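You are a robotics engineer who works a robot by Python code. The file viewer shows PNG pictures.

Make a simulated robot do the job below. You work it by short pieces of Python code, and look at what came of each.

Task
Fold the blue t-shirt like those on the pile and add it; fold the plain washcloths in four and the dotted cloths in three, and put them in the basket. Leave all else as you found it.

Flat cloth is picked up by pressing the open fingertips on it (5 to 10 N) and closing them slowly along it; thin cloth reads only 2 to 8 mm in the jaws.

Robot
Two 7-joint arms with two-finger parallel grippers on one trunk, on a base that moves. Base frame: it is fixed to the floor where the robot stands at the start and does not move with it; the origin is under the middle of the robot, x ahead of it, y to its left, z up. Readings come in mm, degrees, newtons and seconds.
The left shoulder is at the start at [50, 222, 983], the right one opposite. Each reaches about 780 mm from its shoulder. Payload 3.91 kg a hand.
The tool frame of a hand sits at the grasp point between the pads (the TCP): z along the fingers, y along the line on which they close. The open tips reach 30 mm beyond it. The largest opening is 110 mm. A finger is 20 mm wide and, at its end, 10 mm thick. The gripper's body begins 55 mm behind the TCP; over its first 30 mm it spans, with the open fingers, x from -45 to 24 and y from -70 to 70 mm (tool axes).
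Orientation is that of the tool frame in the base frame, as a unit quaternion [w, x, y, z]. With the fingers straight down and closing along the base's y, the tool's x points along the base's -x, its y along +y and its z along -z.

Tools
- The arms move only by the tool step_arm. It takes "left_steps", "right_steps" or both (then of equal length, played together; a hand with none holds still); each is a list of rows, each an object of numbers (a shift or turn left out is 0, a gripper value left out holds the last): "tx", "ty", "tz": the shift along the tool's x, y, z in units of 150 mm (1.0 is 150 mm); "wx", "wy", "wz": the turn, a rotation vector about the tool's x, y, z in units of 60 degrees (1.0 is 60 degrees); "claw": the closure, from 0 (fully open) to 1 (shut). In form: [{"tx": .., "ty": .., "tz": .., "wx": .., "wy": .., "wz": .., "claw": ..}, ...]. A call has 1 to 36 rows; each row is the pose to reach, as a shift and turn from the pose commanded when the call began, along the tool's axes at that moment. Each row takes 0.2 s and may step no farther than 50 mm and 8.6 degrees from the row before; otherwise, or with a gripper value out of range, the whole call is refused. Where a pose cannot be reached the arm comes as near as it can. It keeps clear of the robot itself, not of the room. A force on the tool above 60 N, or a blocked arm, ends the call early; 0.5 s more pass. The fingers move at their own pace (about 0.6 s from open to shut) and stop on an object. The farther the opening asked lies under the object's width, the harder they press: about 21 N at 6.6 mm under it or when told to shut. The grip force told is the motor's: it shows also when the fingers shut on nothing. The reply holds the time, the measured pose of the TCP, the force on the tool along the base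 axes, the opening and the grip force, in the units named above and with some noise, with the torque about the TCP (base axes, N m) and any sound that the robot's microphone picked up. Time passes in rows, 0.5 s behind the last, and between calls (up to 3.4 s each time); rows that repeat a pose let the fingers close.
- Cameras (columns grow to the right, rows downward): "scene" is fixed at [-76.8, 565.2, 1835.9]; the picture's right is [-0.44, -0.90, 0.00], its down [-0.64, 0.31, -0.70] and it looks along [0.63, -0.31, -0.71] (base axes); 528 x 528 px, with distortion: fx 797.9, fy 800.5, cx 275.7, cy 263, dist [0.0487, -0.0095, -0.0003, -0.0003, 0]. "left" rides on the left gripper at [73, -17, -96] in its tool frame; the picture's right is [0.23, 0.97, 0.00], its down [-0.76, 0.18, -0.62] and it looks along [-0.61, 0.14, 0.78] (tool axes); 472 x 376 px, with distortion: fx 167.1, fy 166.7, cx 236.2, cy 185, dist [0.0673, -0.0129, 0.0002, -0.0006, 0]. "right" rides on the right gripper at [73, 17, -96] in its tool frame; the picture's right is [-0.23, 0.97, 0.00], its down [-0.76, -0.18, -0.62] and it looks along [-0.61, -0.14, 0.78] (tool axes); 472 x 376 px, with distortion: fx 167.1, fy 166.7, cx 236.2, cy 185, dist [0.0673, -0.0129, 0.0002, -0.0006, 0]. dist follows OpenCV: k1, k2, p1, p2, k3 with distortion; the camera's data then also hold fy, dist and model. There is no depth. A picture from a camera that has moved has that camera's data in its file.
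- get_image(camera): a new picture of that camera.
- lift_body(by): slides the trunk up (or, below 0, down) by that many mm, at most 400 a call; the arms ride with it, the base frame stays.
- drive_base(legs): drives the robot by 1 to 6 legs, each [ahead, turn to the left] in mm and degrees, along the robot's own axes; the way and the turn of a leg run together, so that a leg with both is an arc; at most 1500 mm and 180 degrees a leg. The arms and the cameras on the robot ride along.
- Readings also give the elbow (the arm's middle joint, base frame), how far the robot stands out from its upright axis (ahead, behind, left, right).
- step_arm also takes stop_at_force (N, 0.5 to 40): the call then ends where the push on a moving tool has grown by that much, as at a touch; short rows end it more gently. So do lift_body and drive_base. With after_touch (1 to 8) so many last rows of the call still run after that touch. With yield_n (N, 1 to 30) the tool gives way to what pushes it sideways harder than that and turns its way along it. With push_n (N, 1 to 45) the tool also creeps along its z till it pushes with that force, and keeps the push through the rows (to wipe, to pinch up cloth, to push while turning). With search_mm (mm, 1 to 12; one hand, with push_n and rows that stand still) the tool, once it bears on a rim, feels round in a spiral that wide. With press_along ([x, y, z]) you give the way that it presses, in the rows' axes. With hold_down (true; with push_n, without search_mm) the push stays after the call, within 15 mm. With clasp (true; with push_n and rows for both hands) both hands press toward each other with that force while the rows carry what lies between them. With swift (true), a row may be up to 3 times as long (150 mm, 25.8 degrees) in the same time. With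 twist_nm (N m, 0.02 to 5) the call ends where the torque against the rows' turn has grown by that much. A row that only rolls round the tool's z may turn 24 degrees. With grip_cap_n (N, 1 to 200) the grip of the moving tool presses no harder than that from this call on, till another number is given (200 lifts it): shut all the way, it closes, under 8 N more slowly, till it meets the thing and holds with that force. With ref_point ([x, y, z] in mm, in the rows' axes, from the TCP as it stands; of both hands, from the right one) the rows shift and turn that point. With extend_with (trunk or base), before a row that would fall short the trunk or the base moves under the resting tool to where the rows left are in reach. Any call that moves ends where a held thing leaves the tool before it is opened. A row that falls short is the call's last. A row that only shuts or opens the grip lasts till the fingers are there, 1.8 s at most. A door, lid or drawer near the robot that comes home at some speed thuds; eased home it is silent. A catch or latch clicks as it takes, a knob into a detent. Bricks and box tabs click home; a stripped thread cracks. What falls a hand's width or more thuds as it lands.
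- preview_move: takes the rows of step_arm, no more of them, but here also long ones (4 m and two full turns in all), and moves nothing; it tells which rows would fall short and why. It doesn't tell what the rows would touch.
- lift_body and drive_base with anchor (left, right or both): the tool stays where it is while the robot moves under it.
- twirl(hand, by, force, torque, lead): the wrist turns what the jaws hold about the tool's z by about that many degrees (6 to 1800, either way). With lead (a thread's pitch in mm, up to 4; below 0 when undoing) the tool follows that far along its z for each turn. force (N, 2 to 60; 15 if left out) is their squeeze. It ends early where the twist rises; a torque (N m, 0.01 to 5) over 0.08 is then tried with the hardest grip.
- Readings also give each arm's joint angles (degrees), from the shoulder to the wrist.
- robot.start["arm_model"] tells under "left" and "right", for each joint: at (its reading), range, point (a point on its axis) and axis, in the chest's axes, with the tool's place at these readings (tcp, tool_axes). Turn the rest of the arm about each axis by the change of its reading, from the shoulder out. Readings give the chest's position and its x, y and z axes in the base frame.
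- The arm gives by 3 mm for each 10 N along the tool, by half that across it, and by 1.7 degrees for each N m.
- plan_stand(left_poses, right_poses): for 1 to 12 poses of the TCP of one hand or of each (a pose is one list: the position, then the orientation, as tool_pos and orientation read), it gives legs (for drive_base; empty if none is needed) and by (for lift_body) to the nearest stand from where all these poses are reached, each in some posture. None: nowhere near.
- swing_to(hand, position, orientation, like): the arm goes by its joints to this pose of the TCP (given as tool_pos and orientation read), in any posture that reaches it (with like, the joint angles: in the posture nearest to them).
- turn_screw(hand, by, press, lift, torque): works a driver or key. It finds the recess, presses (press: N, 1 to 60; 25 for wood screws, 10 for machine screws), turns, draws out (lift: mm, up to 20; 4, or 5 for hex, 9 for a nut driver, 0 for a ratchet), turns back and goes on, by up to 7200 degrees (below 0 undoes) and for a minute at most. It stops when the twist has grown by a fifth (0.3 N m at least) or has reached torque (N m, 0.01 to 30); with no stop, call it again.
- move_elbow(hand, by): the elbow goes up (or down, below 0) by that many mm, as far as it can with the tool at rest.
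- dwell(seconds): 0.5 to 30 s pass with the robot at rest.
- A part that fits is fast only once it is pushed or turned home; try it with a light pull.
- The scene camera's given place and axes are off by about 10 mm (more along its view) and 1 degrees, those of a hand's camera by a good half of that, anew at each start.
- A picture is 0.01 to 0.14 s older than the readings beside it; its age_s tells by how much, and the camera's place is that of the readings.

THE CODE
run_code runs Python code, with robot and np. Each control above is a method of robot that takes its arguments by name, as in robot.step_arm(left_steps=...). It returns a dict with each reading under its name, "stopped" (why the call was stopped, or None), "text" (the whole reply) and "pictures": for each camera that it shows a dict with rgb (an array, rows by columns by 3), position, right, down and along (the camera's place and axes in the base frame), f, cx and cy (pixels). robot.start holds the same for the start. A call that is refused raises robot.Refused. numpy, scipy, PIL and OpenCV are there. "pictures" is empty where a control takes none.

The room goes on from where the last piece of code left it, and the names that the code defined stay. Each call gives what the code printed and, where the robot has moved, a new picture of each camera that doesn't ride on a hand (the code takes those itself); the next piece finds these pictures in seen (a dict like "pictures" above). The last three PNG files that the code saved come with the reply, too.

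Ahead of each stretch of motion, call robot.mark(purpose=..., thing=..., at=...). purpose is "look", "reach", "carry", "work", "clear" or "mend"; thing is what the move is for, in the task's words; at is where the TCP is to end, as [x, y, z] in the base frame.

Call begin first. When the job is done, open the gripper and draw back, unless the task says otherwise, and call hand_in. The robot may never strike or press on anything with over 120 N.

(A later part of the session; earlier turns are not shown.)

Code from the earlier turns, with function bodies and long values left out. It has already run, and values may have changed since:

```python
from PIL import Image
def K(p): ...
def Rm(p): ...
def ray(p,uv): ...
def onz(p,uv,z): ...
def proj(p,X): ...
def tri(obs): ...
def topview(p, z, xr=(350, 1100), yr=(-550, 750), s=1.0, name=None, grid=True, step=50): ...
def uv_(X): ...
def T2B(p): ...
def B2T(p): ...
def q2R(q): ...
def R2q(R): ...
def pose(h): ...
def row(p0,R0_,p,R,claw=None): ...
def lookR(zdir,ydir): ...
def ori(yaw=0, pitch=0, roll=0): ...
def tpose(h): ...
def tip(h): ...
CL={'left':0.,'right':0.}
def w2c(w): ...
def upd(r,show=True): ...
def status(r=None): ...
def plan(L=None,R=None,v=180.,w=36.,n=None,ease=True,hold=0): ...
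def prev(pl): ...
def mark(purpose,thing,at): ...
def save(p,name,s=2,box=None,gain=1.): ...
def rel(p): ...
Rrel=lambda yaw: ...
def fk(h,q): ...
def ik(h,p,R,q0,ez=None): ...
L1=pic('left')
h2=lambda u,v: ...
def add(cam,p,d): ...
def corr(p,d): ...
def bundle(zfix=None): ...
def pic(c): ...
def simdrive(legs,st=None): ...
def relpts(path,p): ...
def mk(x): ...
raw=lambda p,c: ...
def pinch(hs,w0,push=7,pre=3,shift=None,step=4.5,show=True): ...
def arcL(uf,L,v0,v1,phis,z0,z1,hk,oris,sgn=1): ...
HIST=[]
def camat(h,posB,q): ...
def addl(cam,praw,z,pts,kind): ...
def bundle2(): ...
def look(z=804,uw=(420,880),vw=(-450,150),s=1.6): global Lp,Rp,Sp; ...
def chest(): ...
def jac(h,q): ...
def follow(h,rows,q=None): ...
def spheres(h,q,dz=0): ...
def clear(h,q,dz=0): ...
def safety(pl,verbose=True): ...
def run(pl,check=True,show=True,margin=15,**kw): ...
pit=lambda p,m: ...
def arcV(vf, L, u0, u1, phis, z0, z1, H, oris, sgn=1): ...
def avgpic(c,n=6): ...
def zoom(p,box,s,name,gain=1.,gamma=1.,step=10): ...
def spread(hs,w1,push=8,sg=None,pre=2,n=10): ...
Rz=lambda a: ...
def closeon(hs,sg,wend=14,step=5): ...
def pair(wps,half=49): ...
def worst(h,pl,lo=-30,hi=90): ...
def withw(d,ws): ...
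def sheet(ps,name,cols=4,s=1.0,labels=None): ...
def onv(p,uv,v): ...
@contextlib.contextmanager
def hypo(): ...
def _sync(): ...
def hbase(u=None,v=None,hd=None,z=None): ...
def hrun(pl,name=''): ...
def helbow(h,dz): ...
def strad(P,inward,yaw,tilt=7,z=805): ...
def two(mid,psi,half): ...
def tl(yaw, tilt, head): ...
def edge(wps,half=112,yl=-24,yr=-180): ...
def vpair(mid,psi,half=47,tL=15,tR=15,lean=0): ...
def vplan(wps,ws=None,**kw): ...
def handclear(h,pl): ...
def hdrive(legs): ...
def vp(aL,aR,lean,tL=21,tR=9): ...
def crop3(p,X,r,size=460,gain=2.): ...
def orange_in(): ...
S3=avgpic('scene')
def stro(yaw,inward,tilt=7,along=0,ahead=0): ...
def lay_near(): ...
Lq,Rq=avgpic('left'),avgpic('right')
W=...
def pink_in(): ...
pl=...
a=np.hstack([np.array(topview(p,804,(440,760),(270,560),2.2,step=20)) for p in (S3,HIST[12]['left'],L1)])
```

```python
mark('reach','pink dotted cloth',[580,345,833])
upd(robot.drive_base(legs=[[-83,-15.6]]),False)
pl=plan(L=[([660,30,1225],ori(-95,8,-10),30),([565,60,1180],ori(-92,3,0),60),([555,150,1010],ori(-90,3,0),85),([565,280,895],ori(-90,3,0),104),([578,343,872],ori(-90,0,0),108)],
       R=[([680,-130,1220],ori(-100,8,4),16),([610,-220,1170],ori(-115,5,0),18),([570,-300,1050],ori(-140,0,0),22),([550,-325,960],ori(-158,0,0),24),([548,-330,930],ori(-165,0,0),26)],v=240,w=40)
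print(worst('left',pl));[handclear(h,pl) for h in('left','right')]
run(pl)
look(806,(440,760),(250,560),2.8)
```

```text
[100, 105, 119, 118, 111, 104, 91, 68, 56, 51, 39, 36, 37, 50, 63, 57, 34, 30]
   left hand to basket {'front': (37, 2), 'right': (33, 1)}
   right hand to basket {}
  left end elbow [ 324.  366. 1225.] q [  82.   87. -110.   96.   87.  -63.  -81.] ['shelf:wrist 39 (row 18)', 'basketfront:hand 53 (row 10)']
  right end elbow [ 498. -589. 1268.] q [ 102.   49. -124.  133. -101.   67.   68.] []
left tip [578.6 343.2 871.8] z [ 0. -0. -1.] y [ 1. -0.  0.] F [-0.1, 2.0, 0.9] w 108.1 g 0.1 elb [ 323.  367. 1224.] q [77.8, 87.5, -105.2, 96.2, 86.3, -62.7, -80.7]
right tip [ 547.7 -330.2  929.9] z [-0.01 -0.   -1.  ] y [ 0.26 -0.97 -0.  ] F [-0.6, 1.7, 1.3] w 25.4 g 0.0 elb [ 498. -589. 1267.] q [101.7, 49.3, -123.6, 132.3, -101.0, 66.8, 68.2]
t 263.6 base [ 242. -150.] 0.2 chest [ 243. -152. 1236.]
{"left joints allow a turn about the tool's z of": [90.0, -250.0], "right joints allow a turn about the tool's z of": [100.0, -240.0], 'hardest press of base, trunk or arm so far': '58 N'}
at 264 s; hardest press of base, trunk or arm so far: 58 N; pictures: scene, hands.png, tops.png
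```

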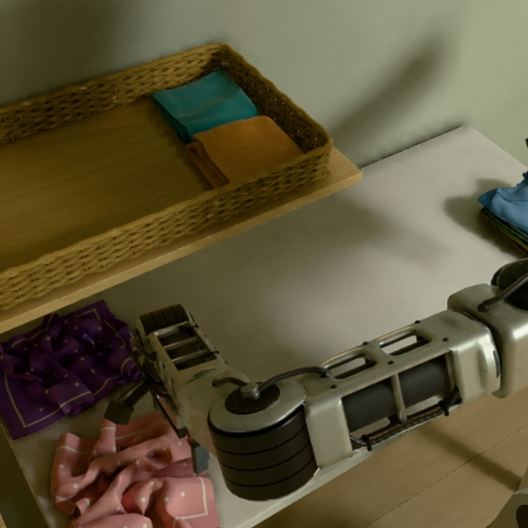

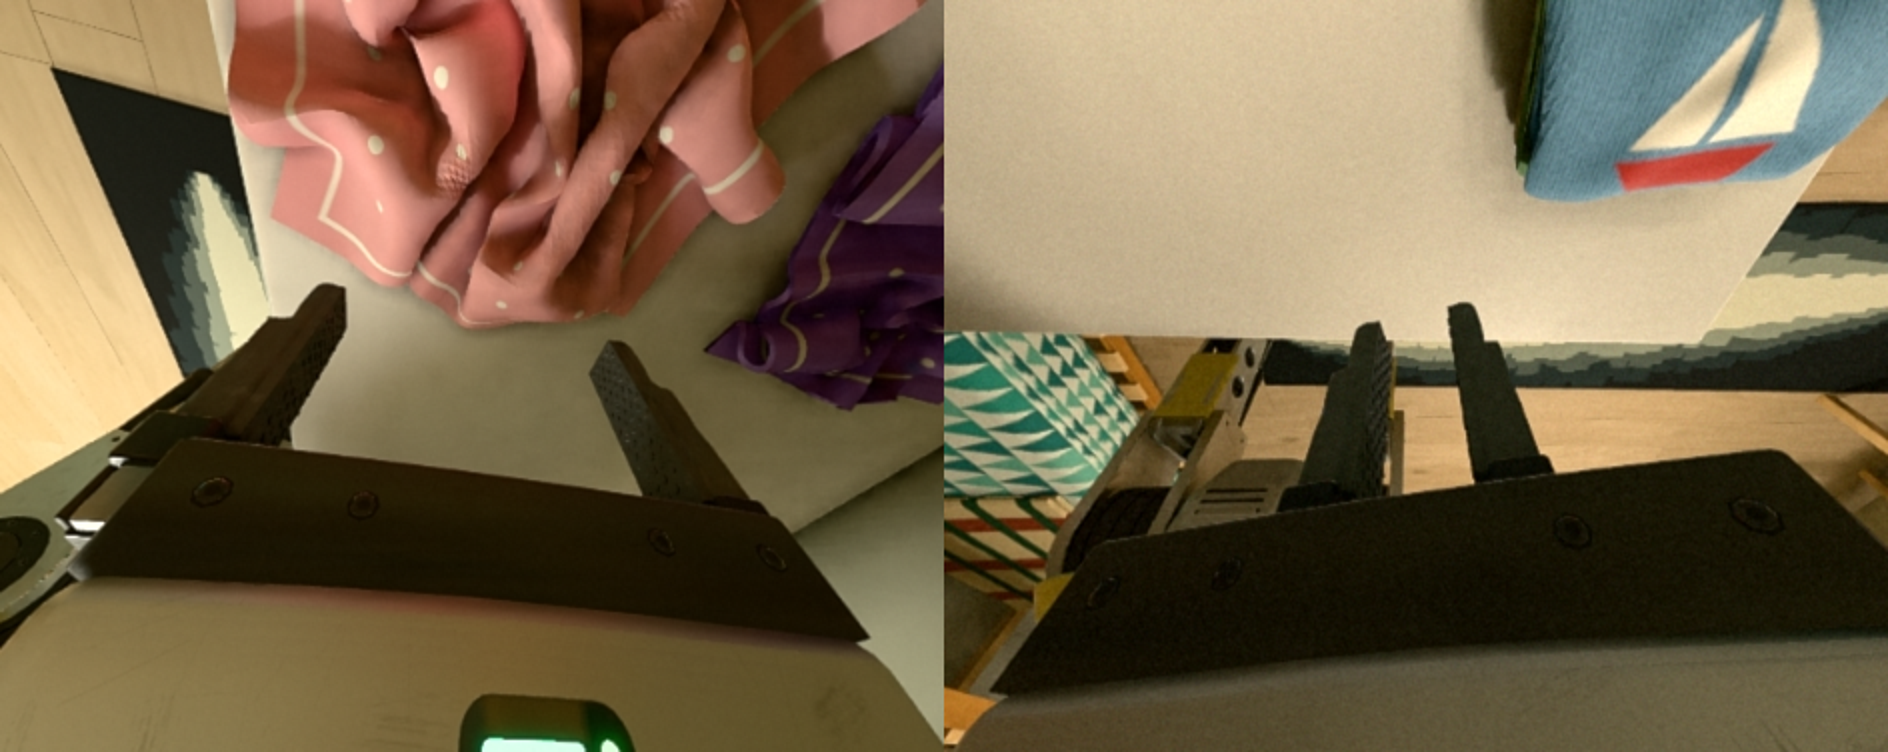

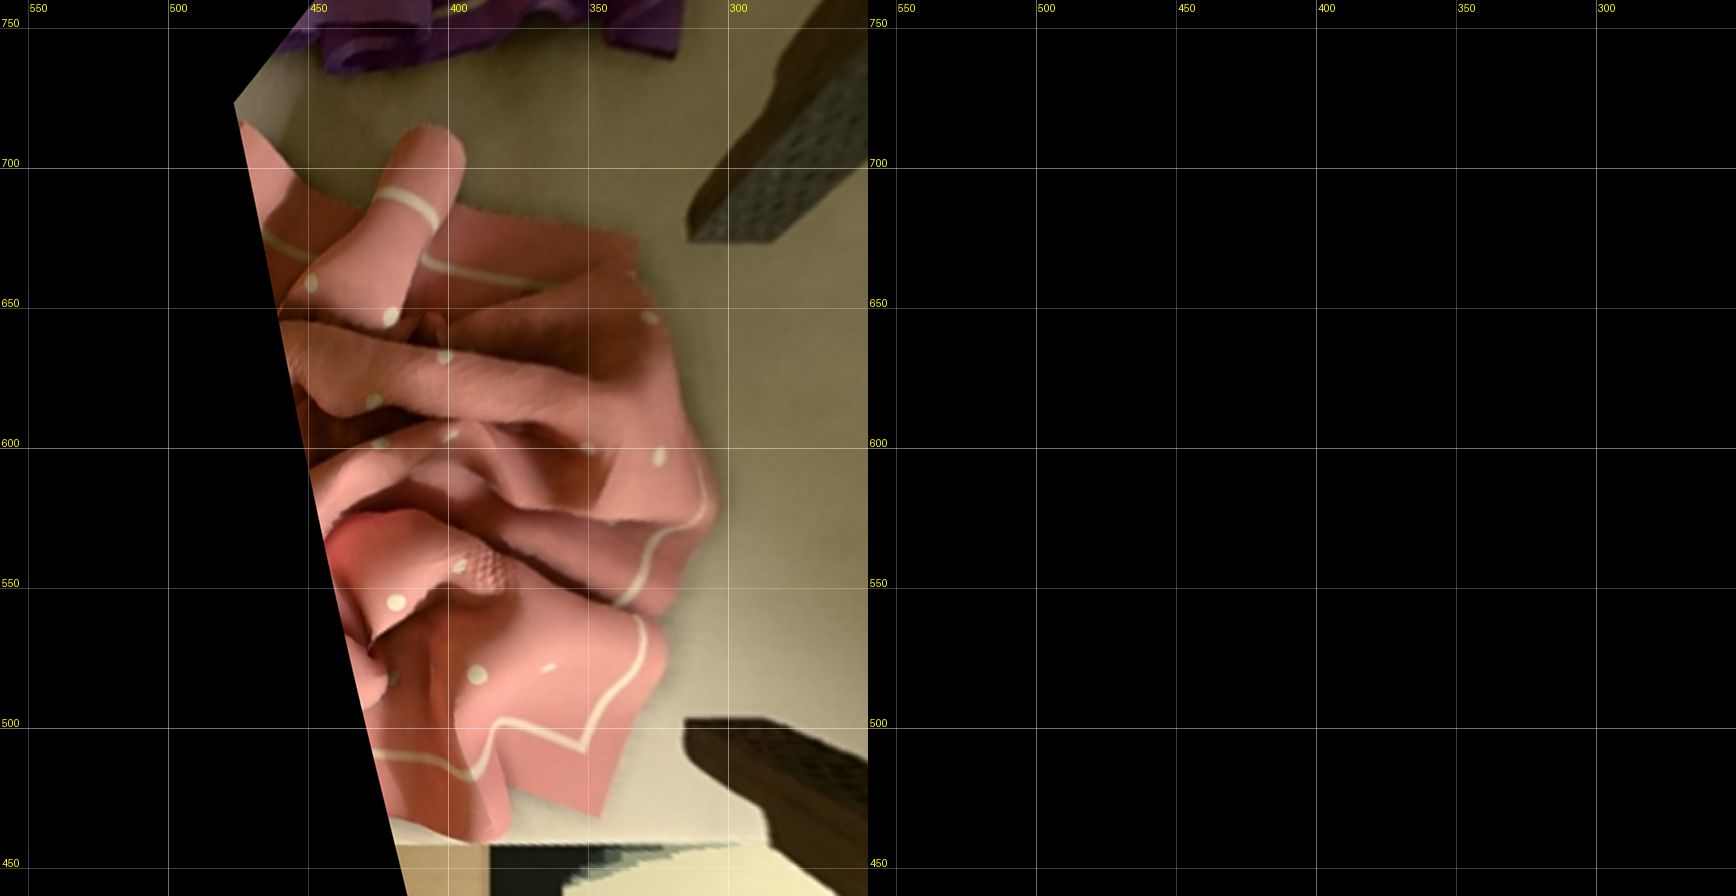

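```python
pl=plan(L=[([515,356,858],ori(-95),40),([494,360,822],ori(-100),8),([494,360,803],ori(-100),8)],R=[([552,-390,940],ori(-170),26),([558,-440,945],ori(-175),26),([560,-450,945],ori(-175),26)],v=150)
mark('reach','pink dotted cloth',[494,360,833])
run(pl)
look(0)
pl=plan(L=[([545,230,802],ori(-72),8),([590,20,802],ori(-45),8),([625,-265,802],ori(-35),8)],v=130); safety(pl); prev(pl)
```

```text
left end elbow [ 290.  368. 1228.] q [  70.   93. -116.   99.   83.  -45.  -92.] ['shelf:wrist 53 (row 1)', 'basketfront:wrist 68 (row 1)']
  right end elbow [ 382. -659. 1256.] q [ 110.   76. -129.  130.  -98.   72.   49.] []
left tip [493.7 359.4 802.7] z [-0.  0. -1.] y [ 0.99 -0.17 -0.  ] F [0.5, 2.2, 1.8] w 7.2 g 0.0 elb [ 290.  368. 1227.] q [73.4, 93.2, -118.4, 98.8, 82.4, -45.6, -91.5]
right tip [ 559.6 -450.2  945.2] z [ 0.01 -0.   -1.  ] y [ 0.09 -1.    0.  ] F [-0.2, 1.6, -1.1] w 25.4 g 0.2 elb [ 378. -660. 1248.] q [105.7, 76.8, -123.4, 129.9, -99.4, 73.7, 48.6]
t 265.2 base [ 243. -150.] 0.2 chest [ 243. -152. 1236.]
{"left joints allow a turn about the tool's z of": [80.0, -260.0], "right joints allow a turn about the tool's z of": [120.0, -220.0], 'hardest press of base, trunk or arm so far': '58 N'}
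  left end elbow [5.520e+02 1.000e+00 1.106e+03] q [  64.  -10. -100.   64.   69.  -75.   44.] ['shelf:elbow 43 (row 22)', 'basketfront:elbow 55 (row 22)']
rows 26 | every row is in reach
at 265 s; hardest press of base, trunk or arm so far: 58 N; pictures: scene, hands.png
```

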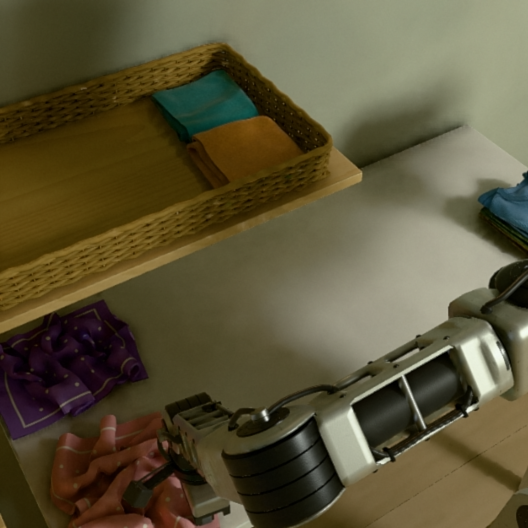

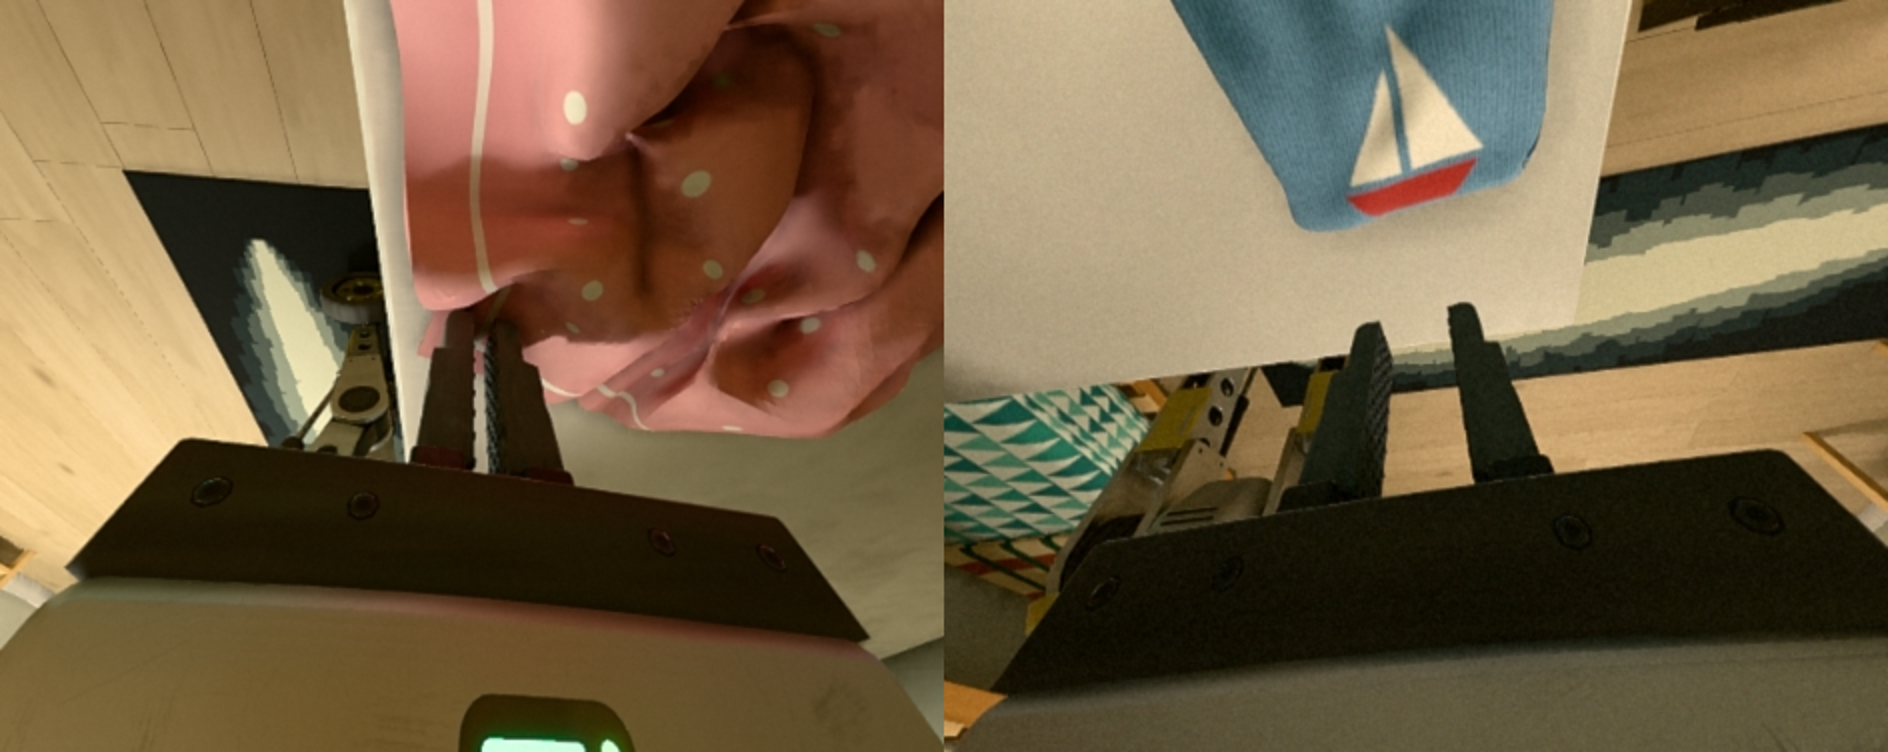

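```python
pl=plan(L=[([494,360,802],ori(-100),8),([510,320,802],ori(-92),8),([552,210,802],ori(-70),8)],v=110)
pl['left_steps']=[dict(tx=0,claw=CL['left'])]*2+pl['left_steps']
mark('carry','pink dotted cloth',[625,-265,832])
run(pl,push_n=8)
look(0)
```

```text
left end elbow [ 378.  354. 1201.] q [  74.   76. -116.  111.   67.  -53.  -26.] []
left tip [551.7 211.6 801.6] z [ 0.  0. -1.] y [0.94 0.34 0.01] F [-0.3, 4.0, 9.1] w 7.2 g 0.0 elb [ 374.  354. 1199.] q [70.6, 76.0, -113.2, 111.2, 66.4, -53.7, -26.2]
right tip [ 559.4 -450.3  945.4] z [ 0.01 -0.   -1.  ] y [ 0.09 -1.    0.  ] F [-0.3, 1.4, -0.9] w 25.4 g 0.0 elb [ 378. -660. 1248.] q [105.7, 76.7, -123.4, 130.0, -99.5, 73.7, 48.6]
t 267.7 base [ 243. -150.] 0.2 chest [ 243. -153. 1236.]
{"left joints allow a turn about the tool's z of": [150.0, -200.0], 'hardest press of base, trunk or arm so far': '58 N'}
at 268 s; hardest press of base, trunk or arm so far: 58 N; pictures: scene, hands.png
```

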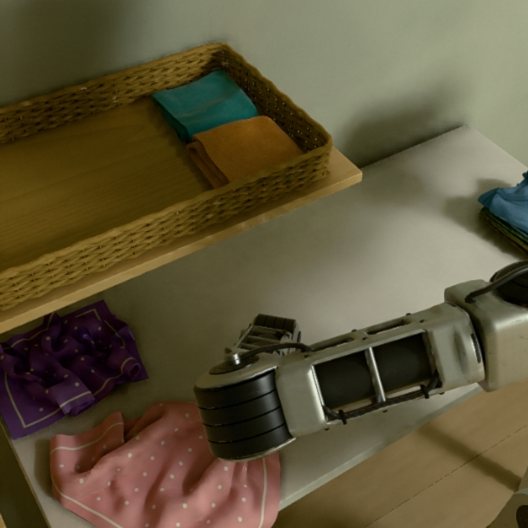

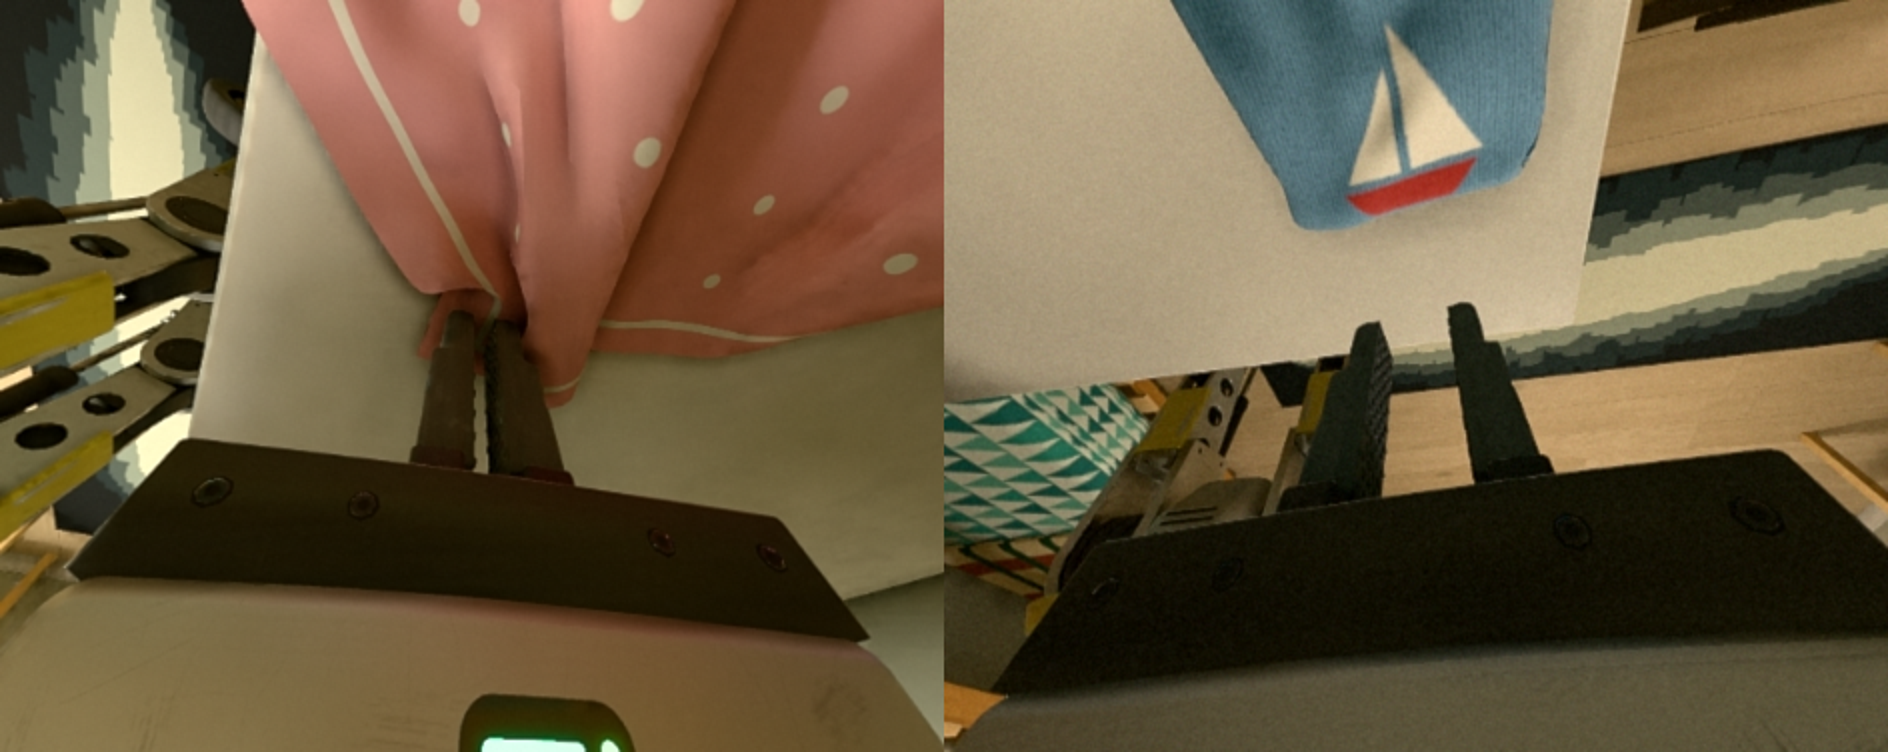

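```python
pl=plan(L=[([610,90,801.6],ori(-52),8),([650,-80,801.6],ori(-42),8),([665,-265,801.6],ori(-45),8)],v=130)
print(worst('left',pl))
run(pl,push_n=8)
look(803,(440,900),(-350,250),1.5)
_=topview(Sp,803,(430,900),(-350,300),2,'z1.png')
```

```text
[85, 76, 65, 56, 55, 45, 36, 30, 25, 17, 14, 9, 8, 6, 8, 13, 19, 21, 34, 47, 51]
  left end elbow [ 550.  -17. 1113.] q [  65.  -13. -100.   51.   73.  -73.   24.] ['shelf:fore 28 (row 15)', 'basketfront:fore 48 (row 16)']
left tip [ 665.2 -265.8  800.8] z [-0.01 -0.   -1.  ] y [ 0.71  0.71 -0.01] F [0.4, 5.2, 7.3] w 7.2 g 0.0 elb [ 545.  -17. 1103.] q [62.4, -13.2, -94.5, 50.5, 67.7, -75.0, 22.6]
right tip [ 559.3 -449.9  945.6] z [ 0.01 -0.   -1.  ] y [ 0.09 -1.    0.  ] F [-0.2, 1.3, -0.8] w 25.4 g 0.1 elb [ 378. -660. 1248.] q [105.7, 76.7, -123.4, 130.0, -99.5, 73.7, 48.6]
t 272.9 base [ 243. -150.] 0.2 chest [ 243. -152. 1236.]
{"left joints allow a turn about the tool's z of": [190.0, -160.0], 'hardest press of base, trunk or arm so far': '58 N'}
at 273 s; hardest press of base, trunk or arm so far: 58 N; pictures: scene, hands.png, tops.png, z1.png
```

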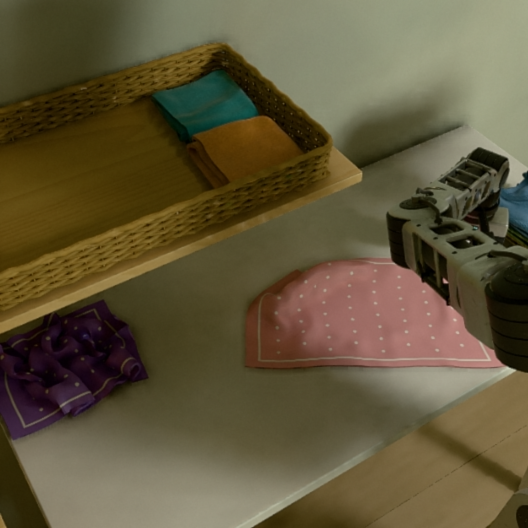

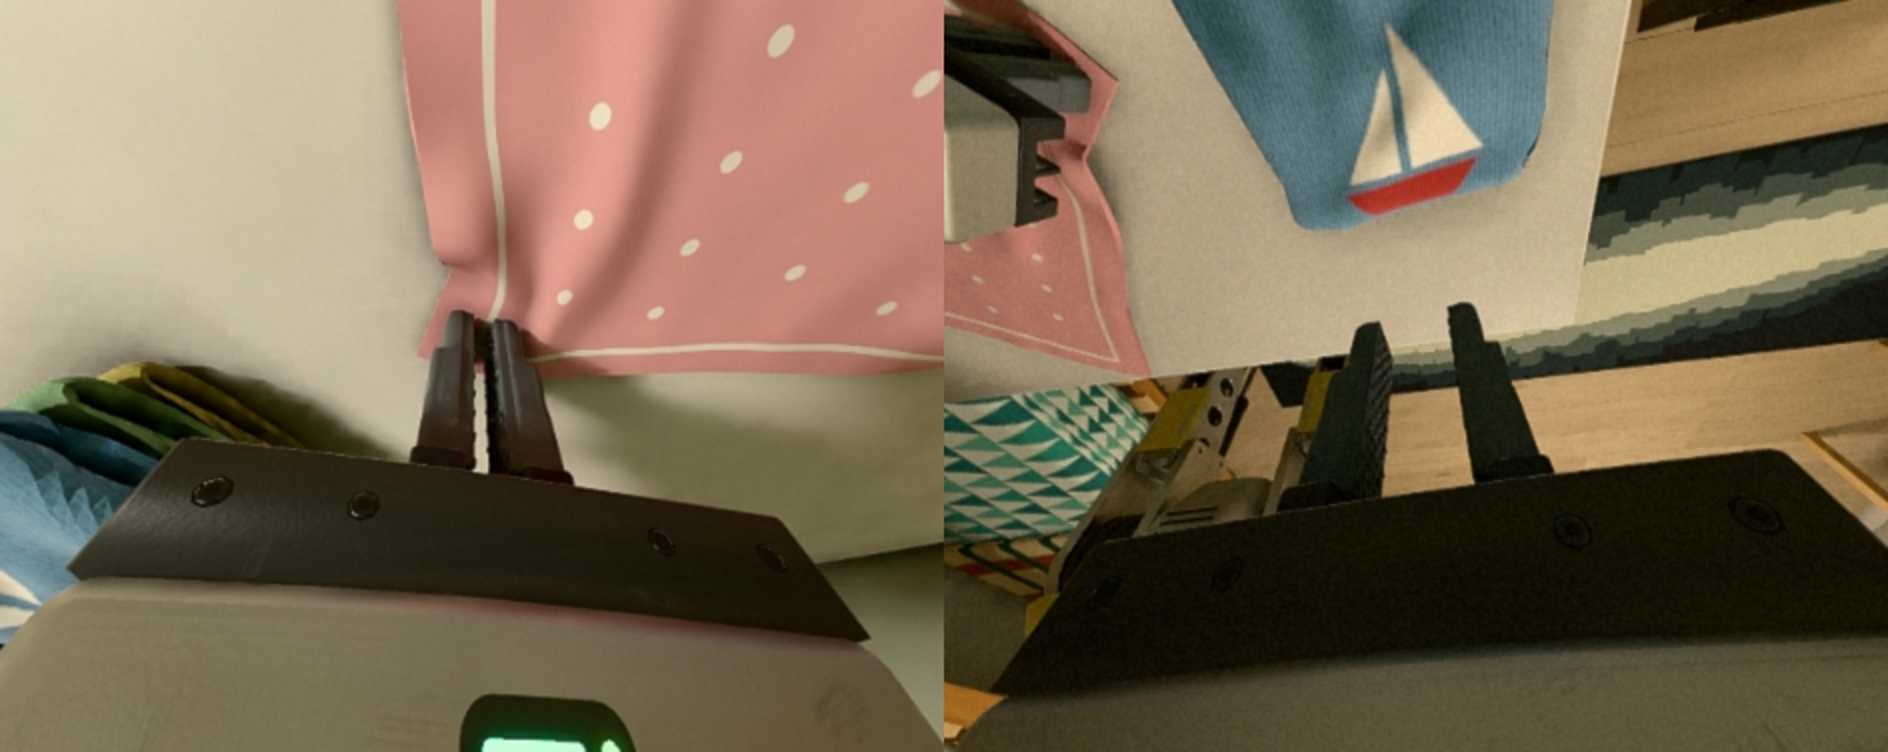

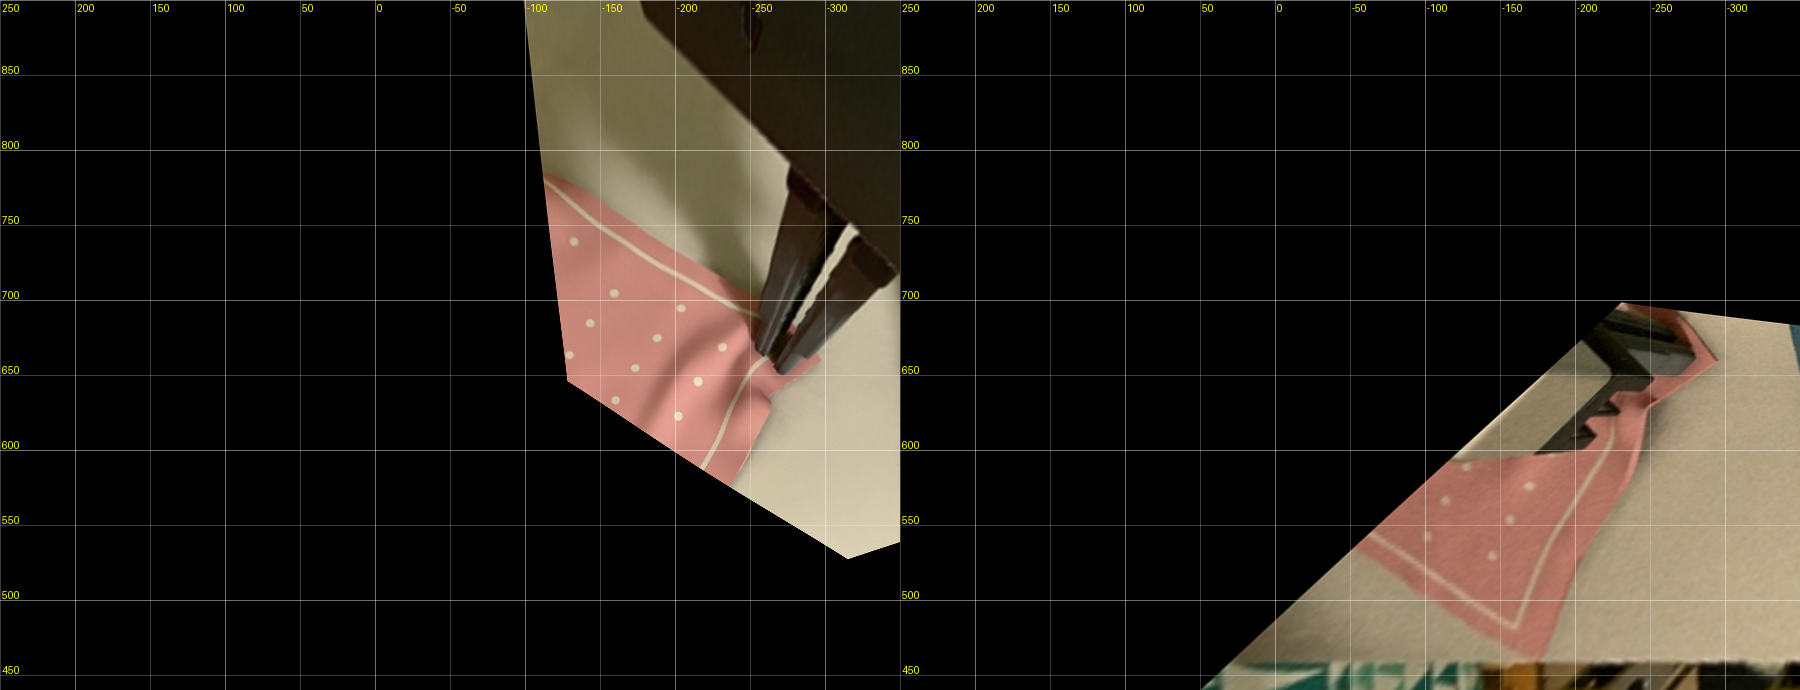

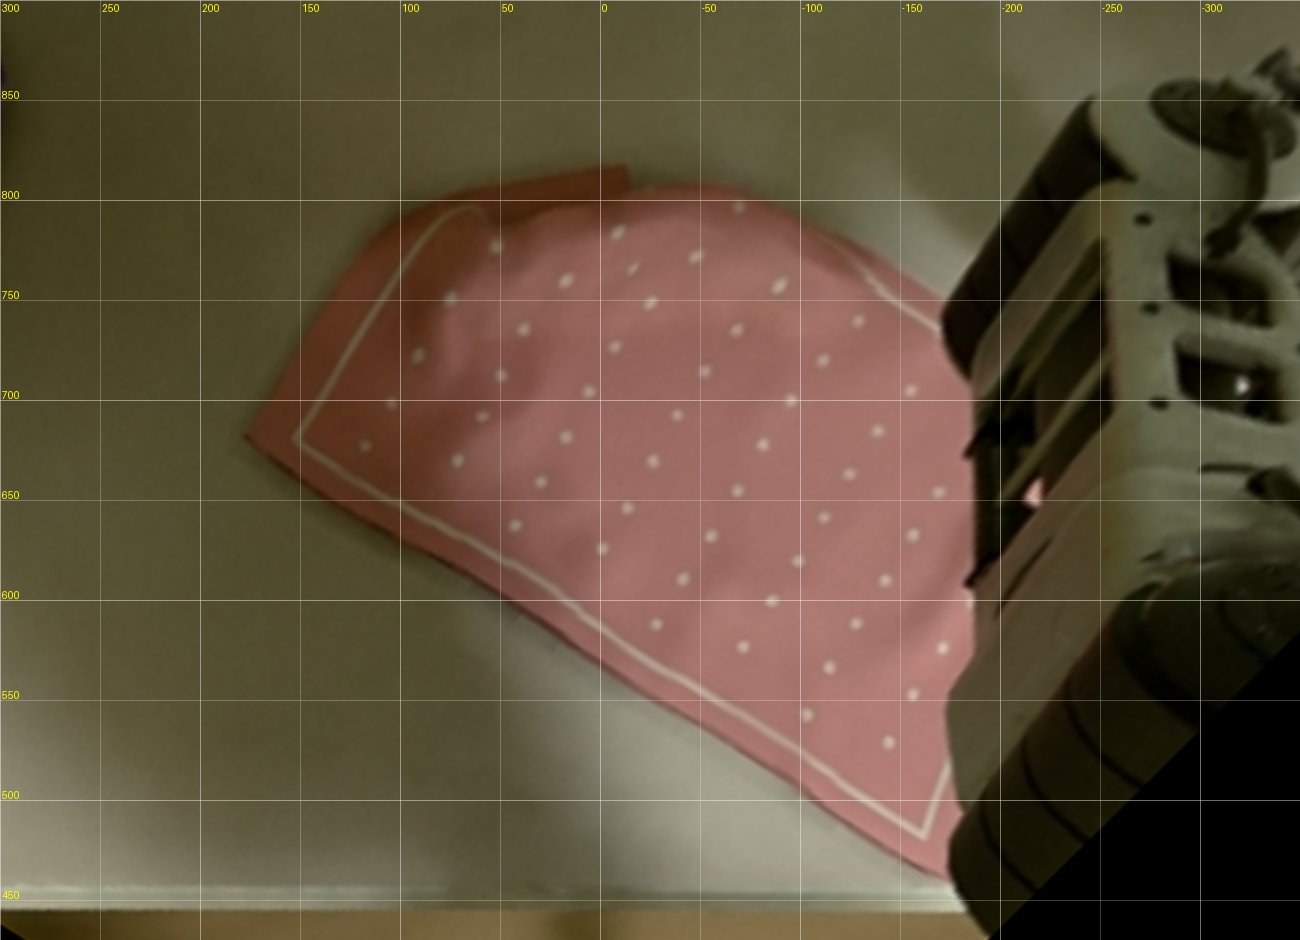

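```python
pl=plan(L=[([665,-266,815],ori(-45),12),([668,-266,826],ori(-45),24),([670,-266,826],ori(-45),26)],
        R=[([510,-340,915],ori(-190),26),([478,-220,865],ori(-207),26),([480,-168,830],ori(-212),26)],v=170,w=40)
safety(pl); prev(pl)
pl2=plan(L=[([665,-266,815],ori(-45),12),([670,-266,826],ori(-45),26),([670,-266,802],ori(-45),26)],R=[([510,-340,915],ori(-190),26),([480,-168,830],ori(-212),26),([482,-165,802],ori(-212),26)],v=170,w=40); prev(pl2)
```

```text
left end elbow [ 552.  -11. 1114.] q [ 65. -12. -93.  54.  69. -78.  24.] ['shelf:elbow 54 (row 8)', 'basketfront:elbow 68 (row 8)']
  right end elbow [ 571. -427. 1140.] q [  73.   14. -115.  118. -120.   74.  145.] []
rows 11 | every row is in reach
rows 12 | every row is in reach
at 273 s; hardest press of base, trunk or arm so far: 58 N; pictures: scene
```

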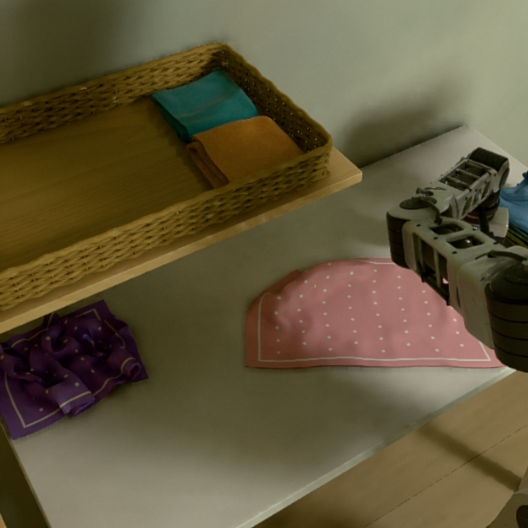

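```python
mark('reach','pink dotted cloth',[482,-165,832])
run(pl)
look(0)
Lq,Rq=avgpic('left'),avgpic('right')
a=np.hstack([np.array(topview(Lq,802.5,(600,740),(-320,-190),6,step=10)),np.array(topview(Rq,802.5,(440,580),(-230,-100),6,step=10))]); Image.fromarray(a).save('z3.png')
```

```text
left end elbow [ 552.  -11. 1114.] q [ 65. -12. -93.  54.  69. -78.  24.] ['shelf:elbow 54 (row 8)', 'basketfront:elbow 68 (row 8)']
  right end elbow [ 571. -427. 1140.] q [  73.   14. -115.  118. -120.   74.  145.] []
left tip [ 669.5 -266.2  823.6] z [ 0.01 -0.01 -1.  ] y [ 0.7   0.71 -0.  ] F [0.9, 2.9, 1.8] w 25.4 g 0.0 elb [ 552.   -9. 1112.] q [64.6, -11.7, -93.1, 54.6, 68.0, -77.3, 24.6]
right tip [ 479.7 -167.8  830.4] z [-0.  0. -1.] y [-0.53 -0.85  0.  ] F [1.2, 0.3, 0.6] w 25.4 g 0.0 elb [ 570. -427. 1139.] q [72.4, 13.8, -115.1, 118.2, -119.8, 73.9, 144.6]
t 275.7 base [ 243. -150.] 0.2 chest [ 243. -152. 1236.]
{"left joints allow a turn about the tool's z of": [190.0, -160.0], "right joints allow a turn about the tool's z of": [70.0, -340.0], 'hardest press of base, trunk or arm so far': '58 N'}
at 276 s; hardest press of base, trunk or arm so far: 58 N; pictures: scene, hands.png, z3.png
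```

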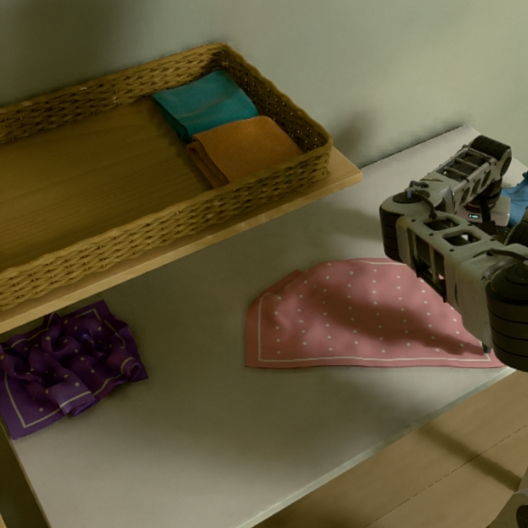

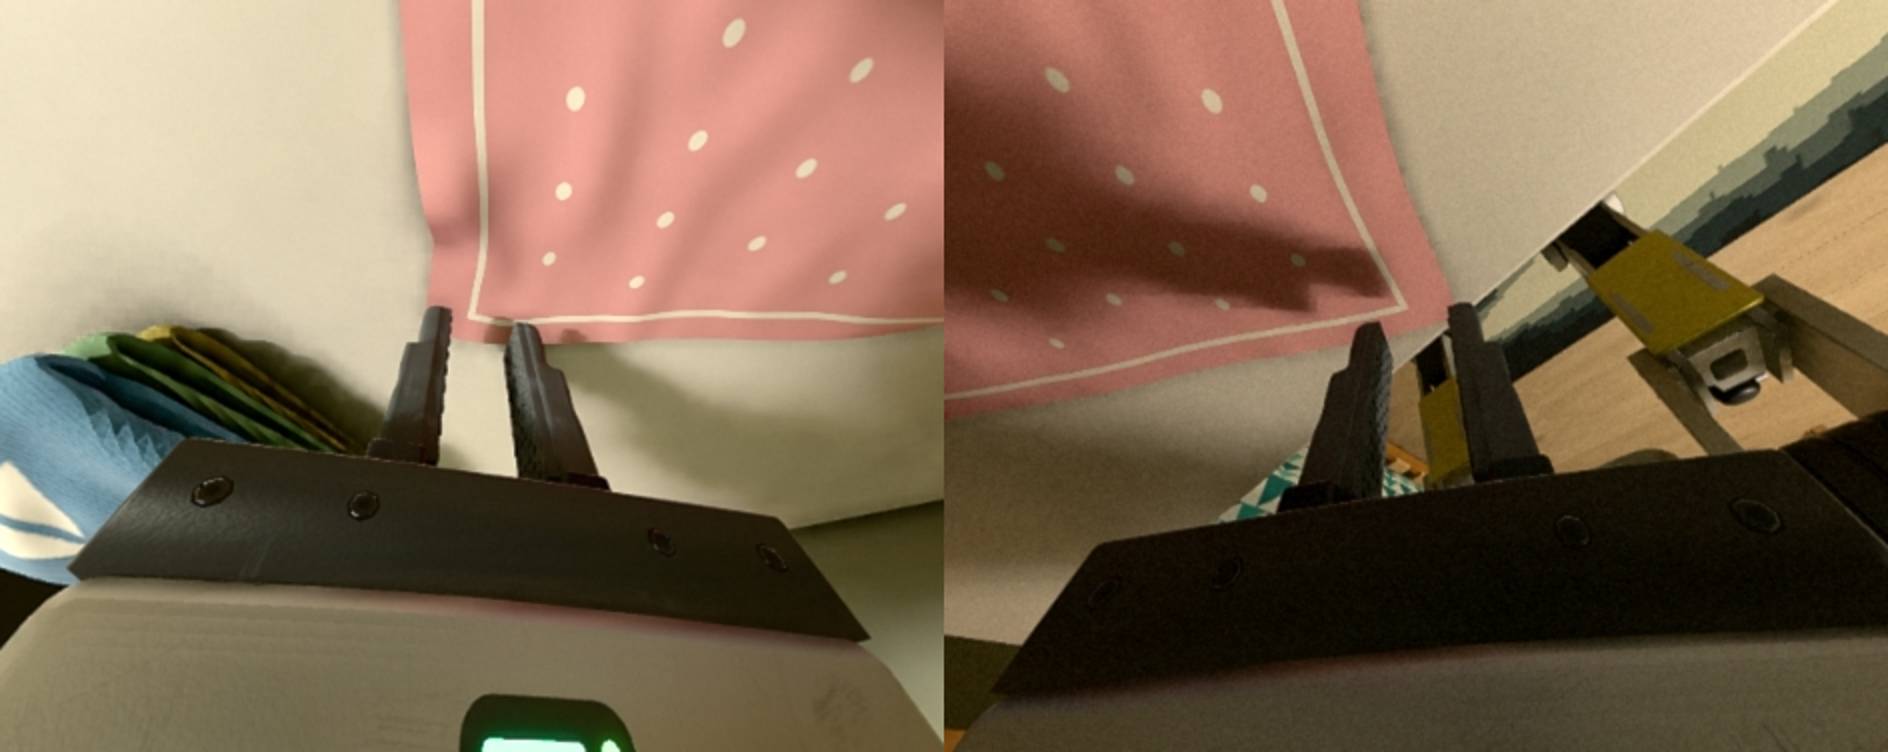

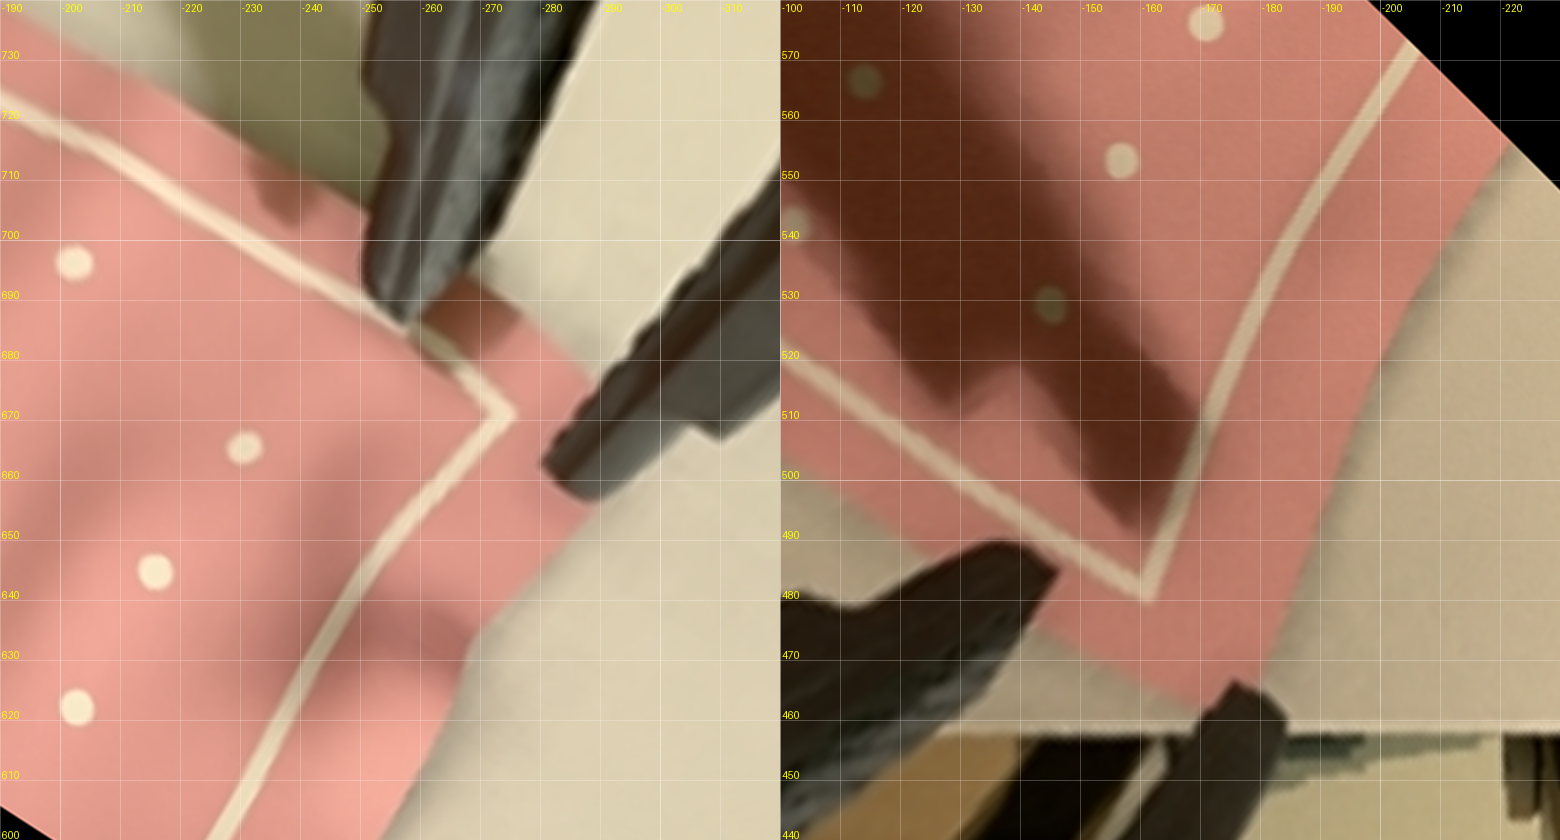

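```python
pl=plan(L=[([670.3,-272.8,802],ori(-41),26)],R=[([483,-160.8,802],ori(-208),26)],v=70)
run(pl,show=False)
pinch(['left','right'],26,push=8,pre=2)
look(0)
```

```text
left end elbow [ 541.  -28. 1104.] q [ 62. -15. -94.  47.  67. -75.  25.] ['shelf:elbow 55 (row 1)']
  right end elbow [ 568. -416. 1126.] q [  70.   12. -118.  113. -122.   71.  140.] []
left tip [ 671.  -273.2  800.9] z [-0. -0. -1.] y [ 0.65  0.76 -0.  ] F [0.0, 1.3, 7.3] w 8.1 g 20.6 elb [ 541.  -30. 1103.] q [61.9, -15.8, -93.2, 45.7, 67.1, -75.0, 24.3]
right tip [ 483.3 -160.4  801.5] z [ 0.01  0.   -1.  ] y [-0.47 -0.88 -0.01] F [1.7, 0.9, 8.2] w 0.0 g 15.9 elb [ 567. -417. 1124.] q [69.5, 11.7, -117.4, 113.0, -123.0, 71.3, 140.0]
t 280.1 base [ 243. -150.] 0.2 chest [ 242. -152. 1236.]
{"left joints allow a turn about the tool's z of": [190.0, -150.0], "right joints allow a turn about the tool's z of": [80.0, -330.0], 'hardest press of base, trunk or arm so far': '58 N'}
at 280 s; hardest press of base, trunk or arm so far: 58 N; pictures: scene, hands.png
```

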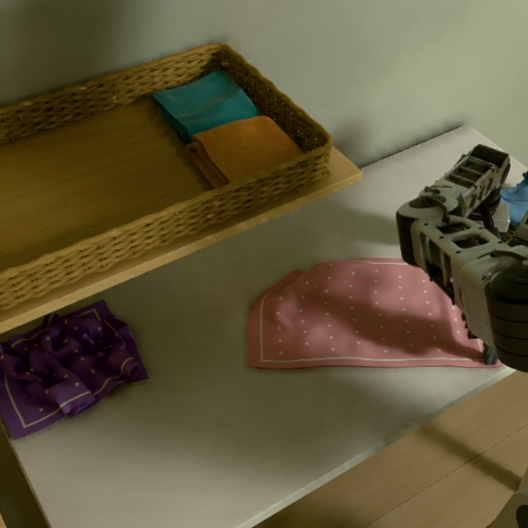

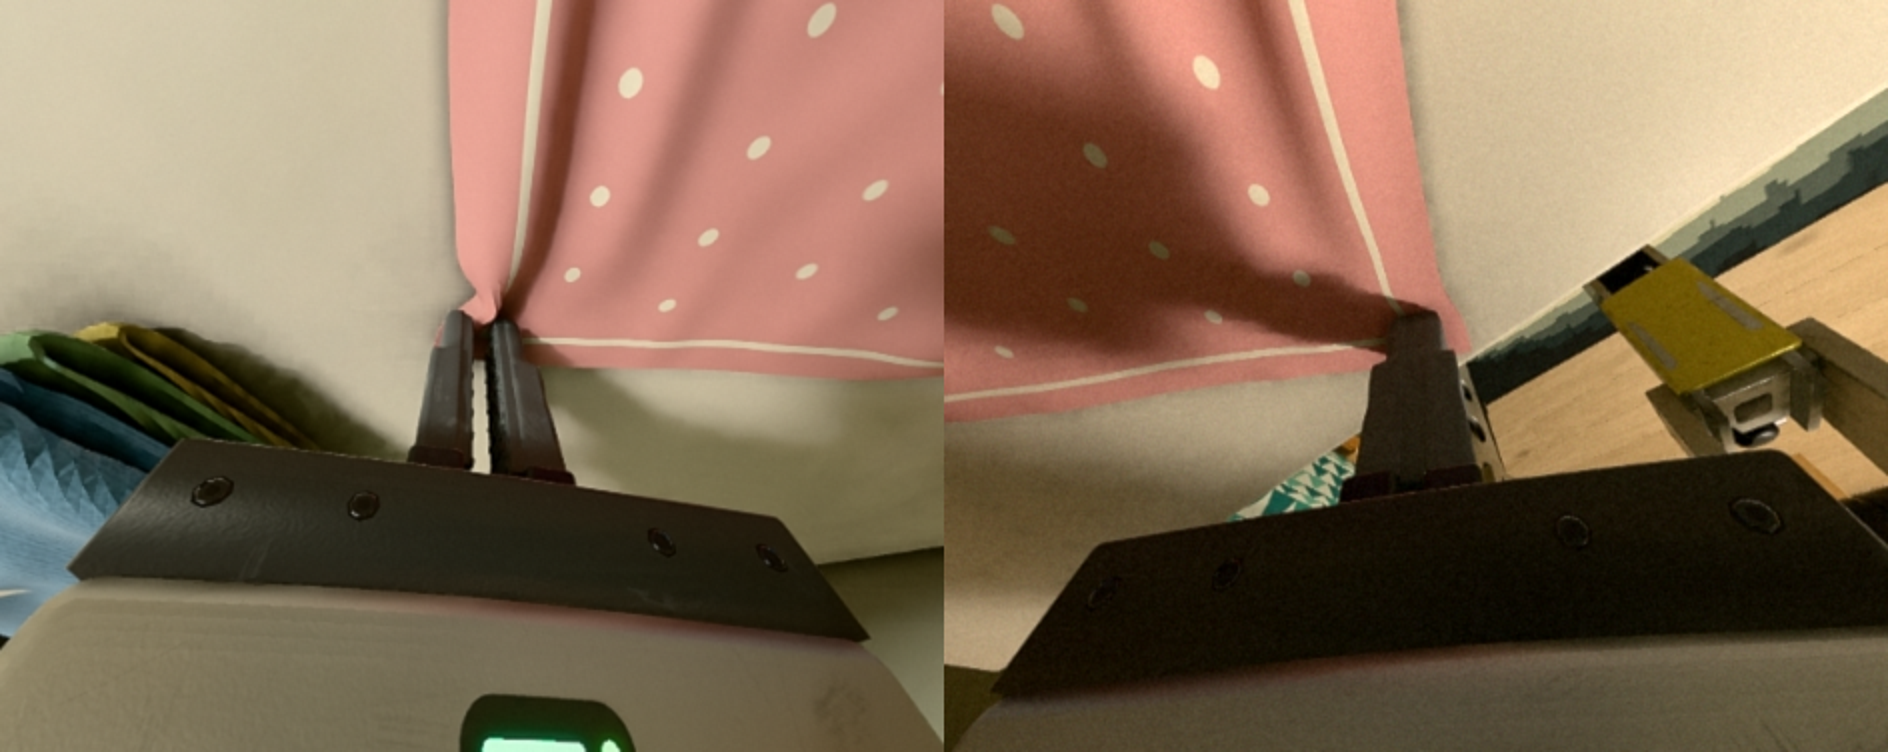

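```python
Lq,Rq=avgpic('left'),avgpic('right')
zoom(Lq,(195,105,295,205),9,'z1.png',gain=1.2)
zoom(Rq,(180,105,290,205),9,'z2.png',gain=2)
a=np.hstack([np.array(topview(Lq,802.5,(600,740),(-320,-190),6,step=10)),np.array(topview(Rq,802.5,(440,580),(-230,-100),6,step=10))]); Image.fromarray(a).save('z3.png')
```

```text
at 280 s; hardest press of base, trunk or arm so far: 58 N; pictures: z1.png, z2.png, z3.png
```

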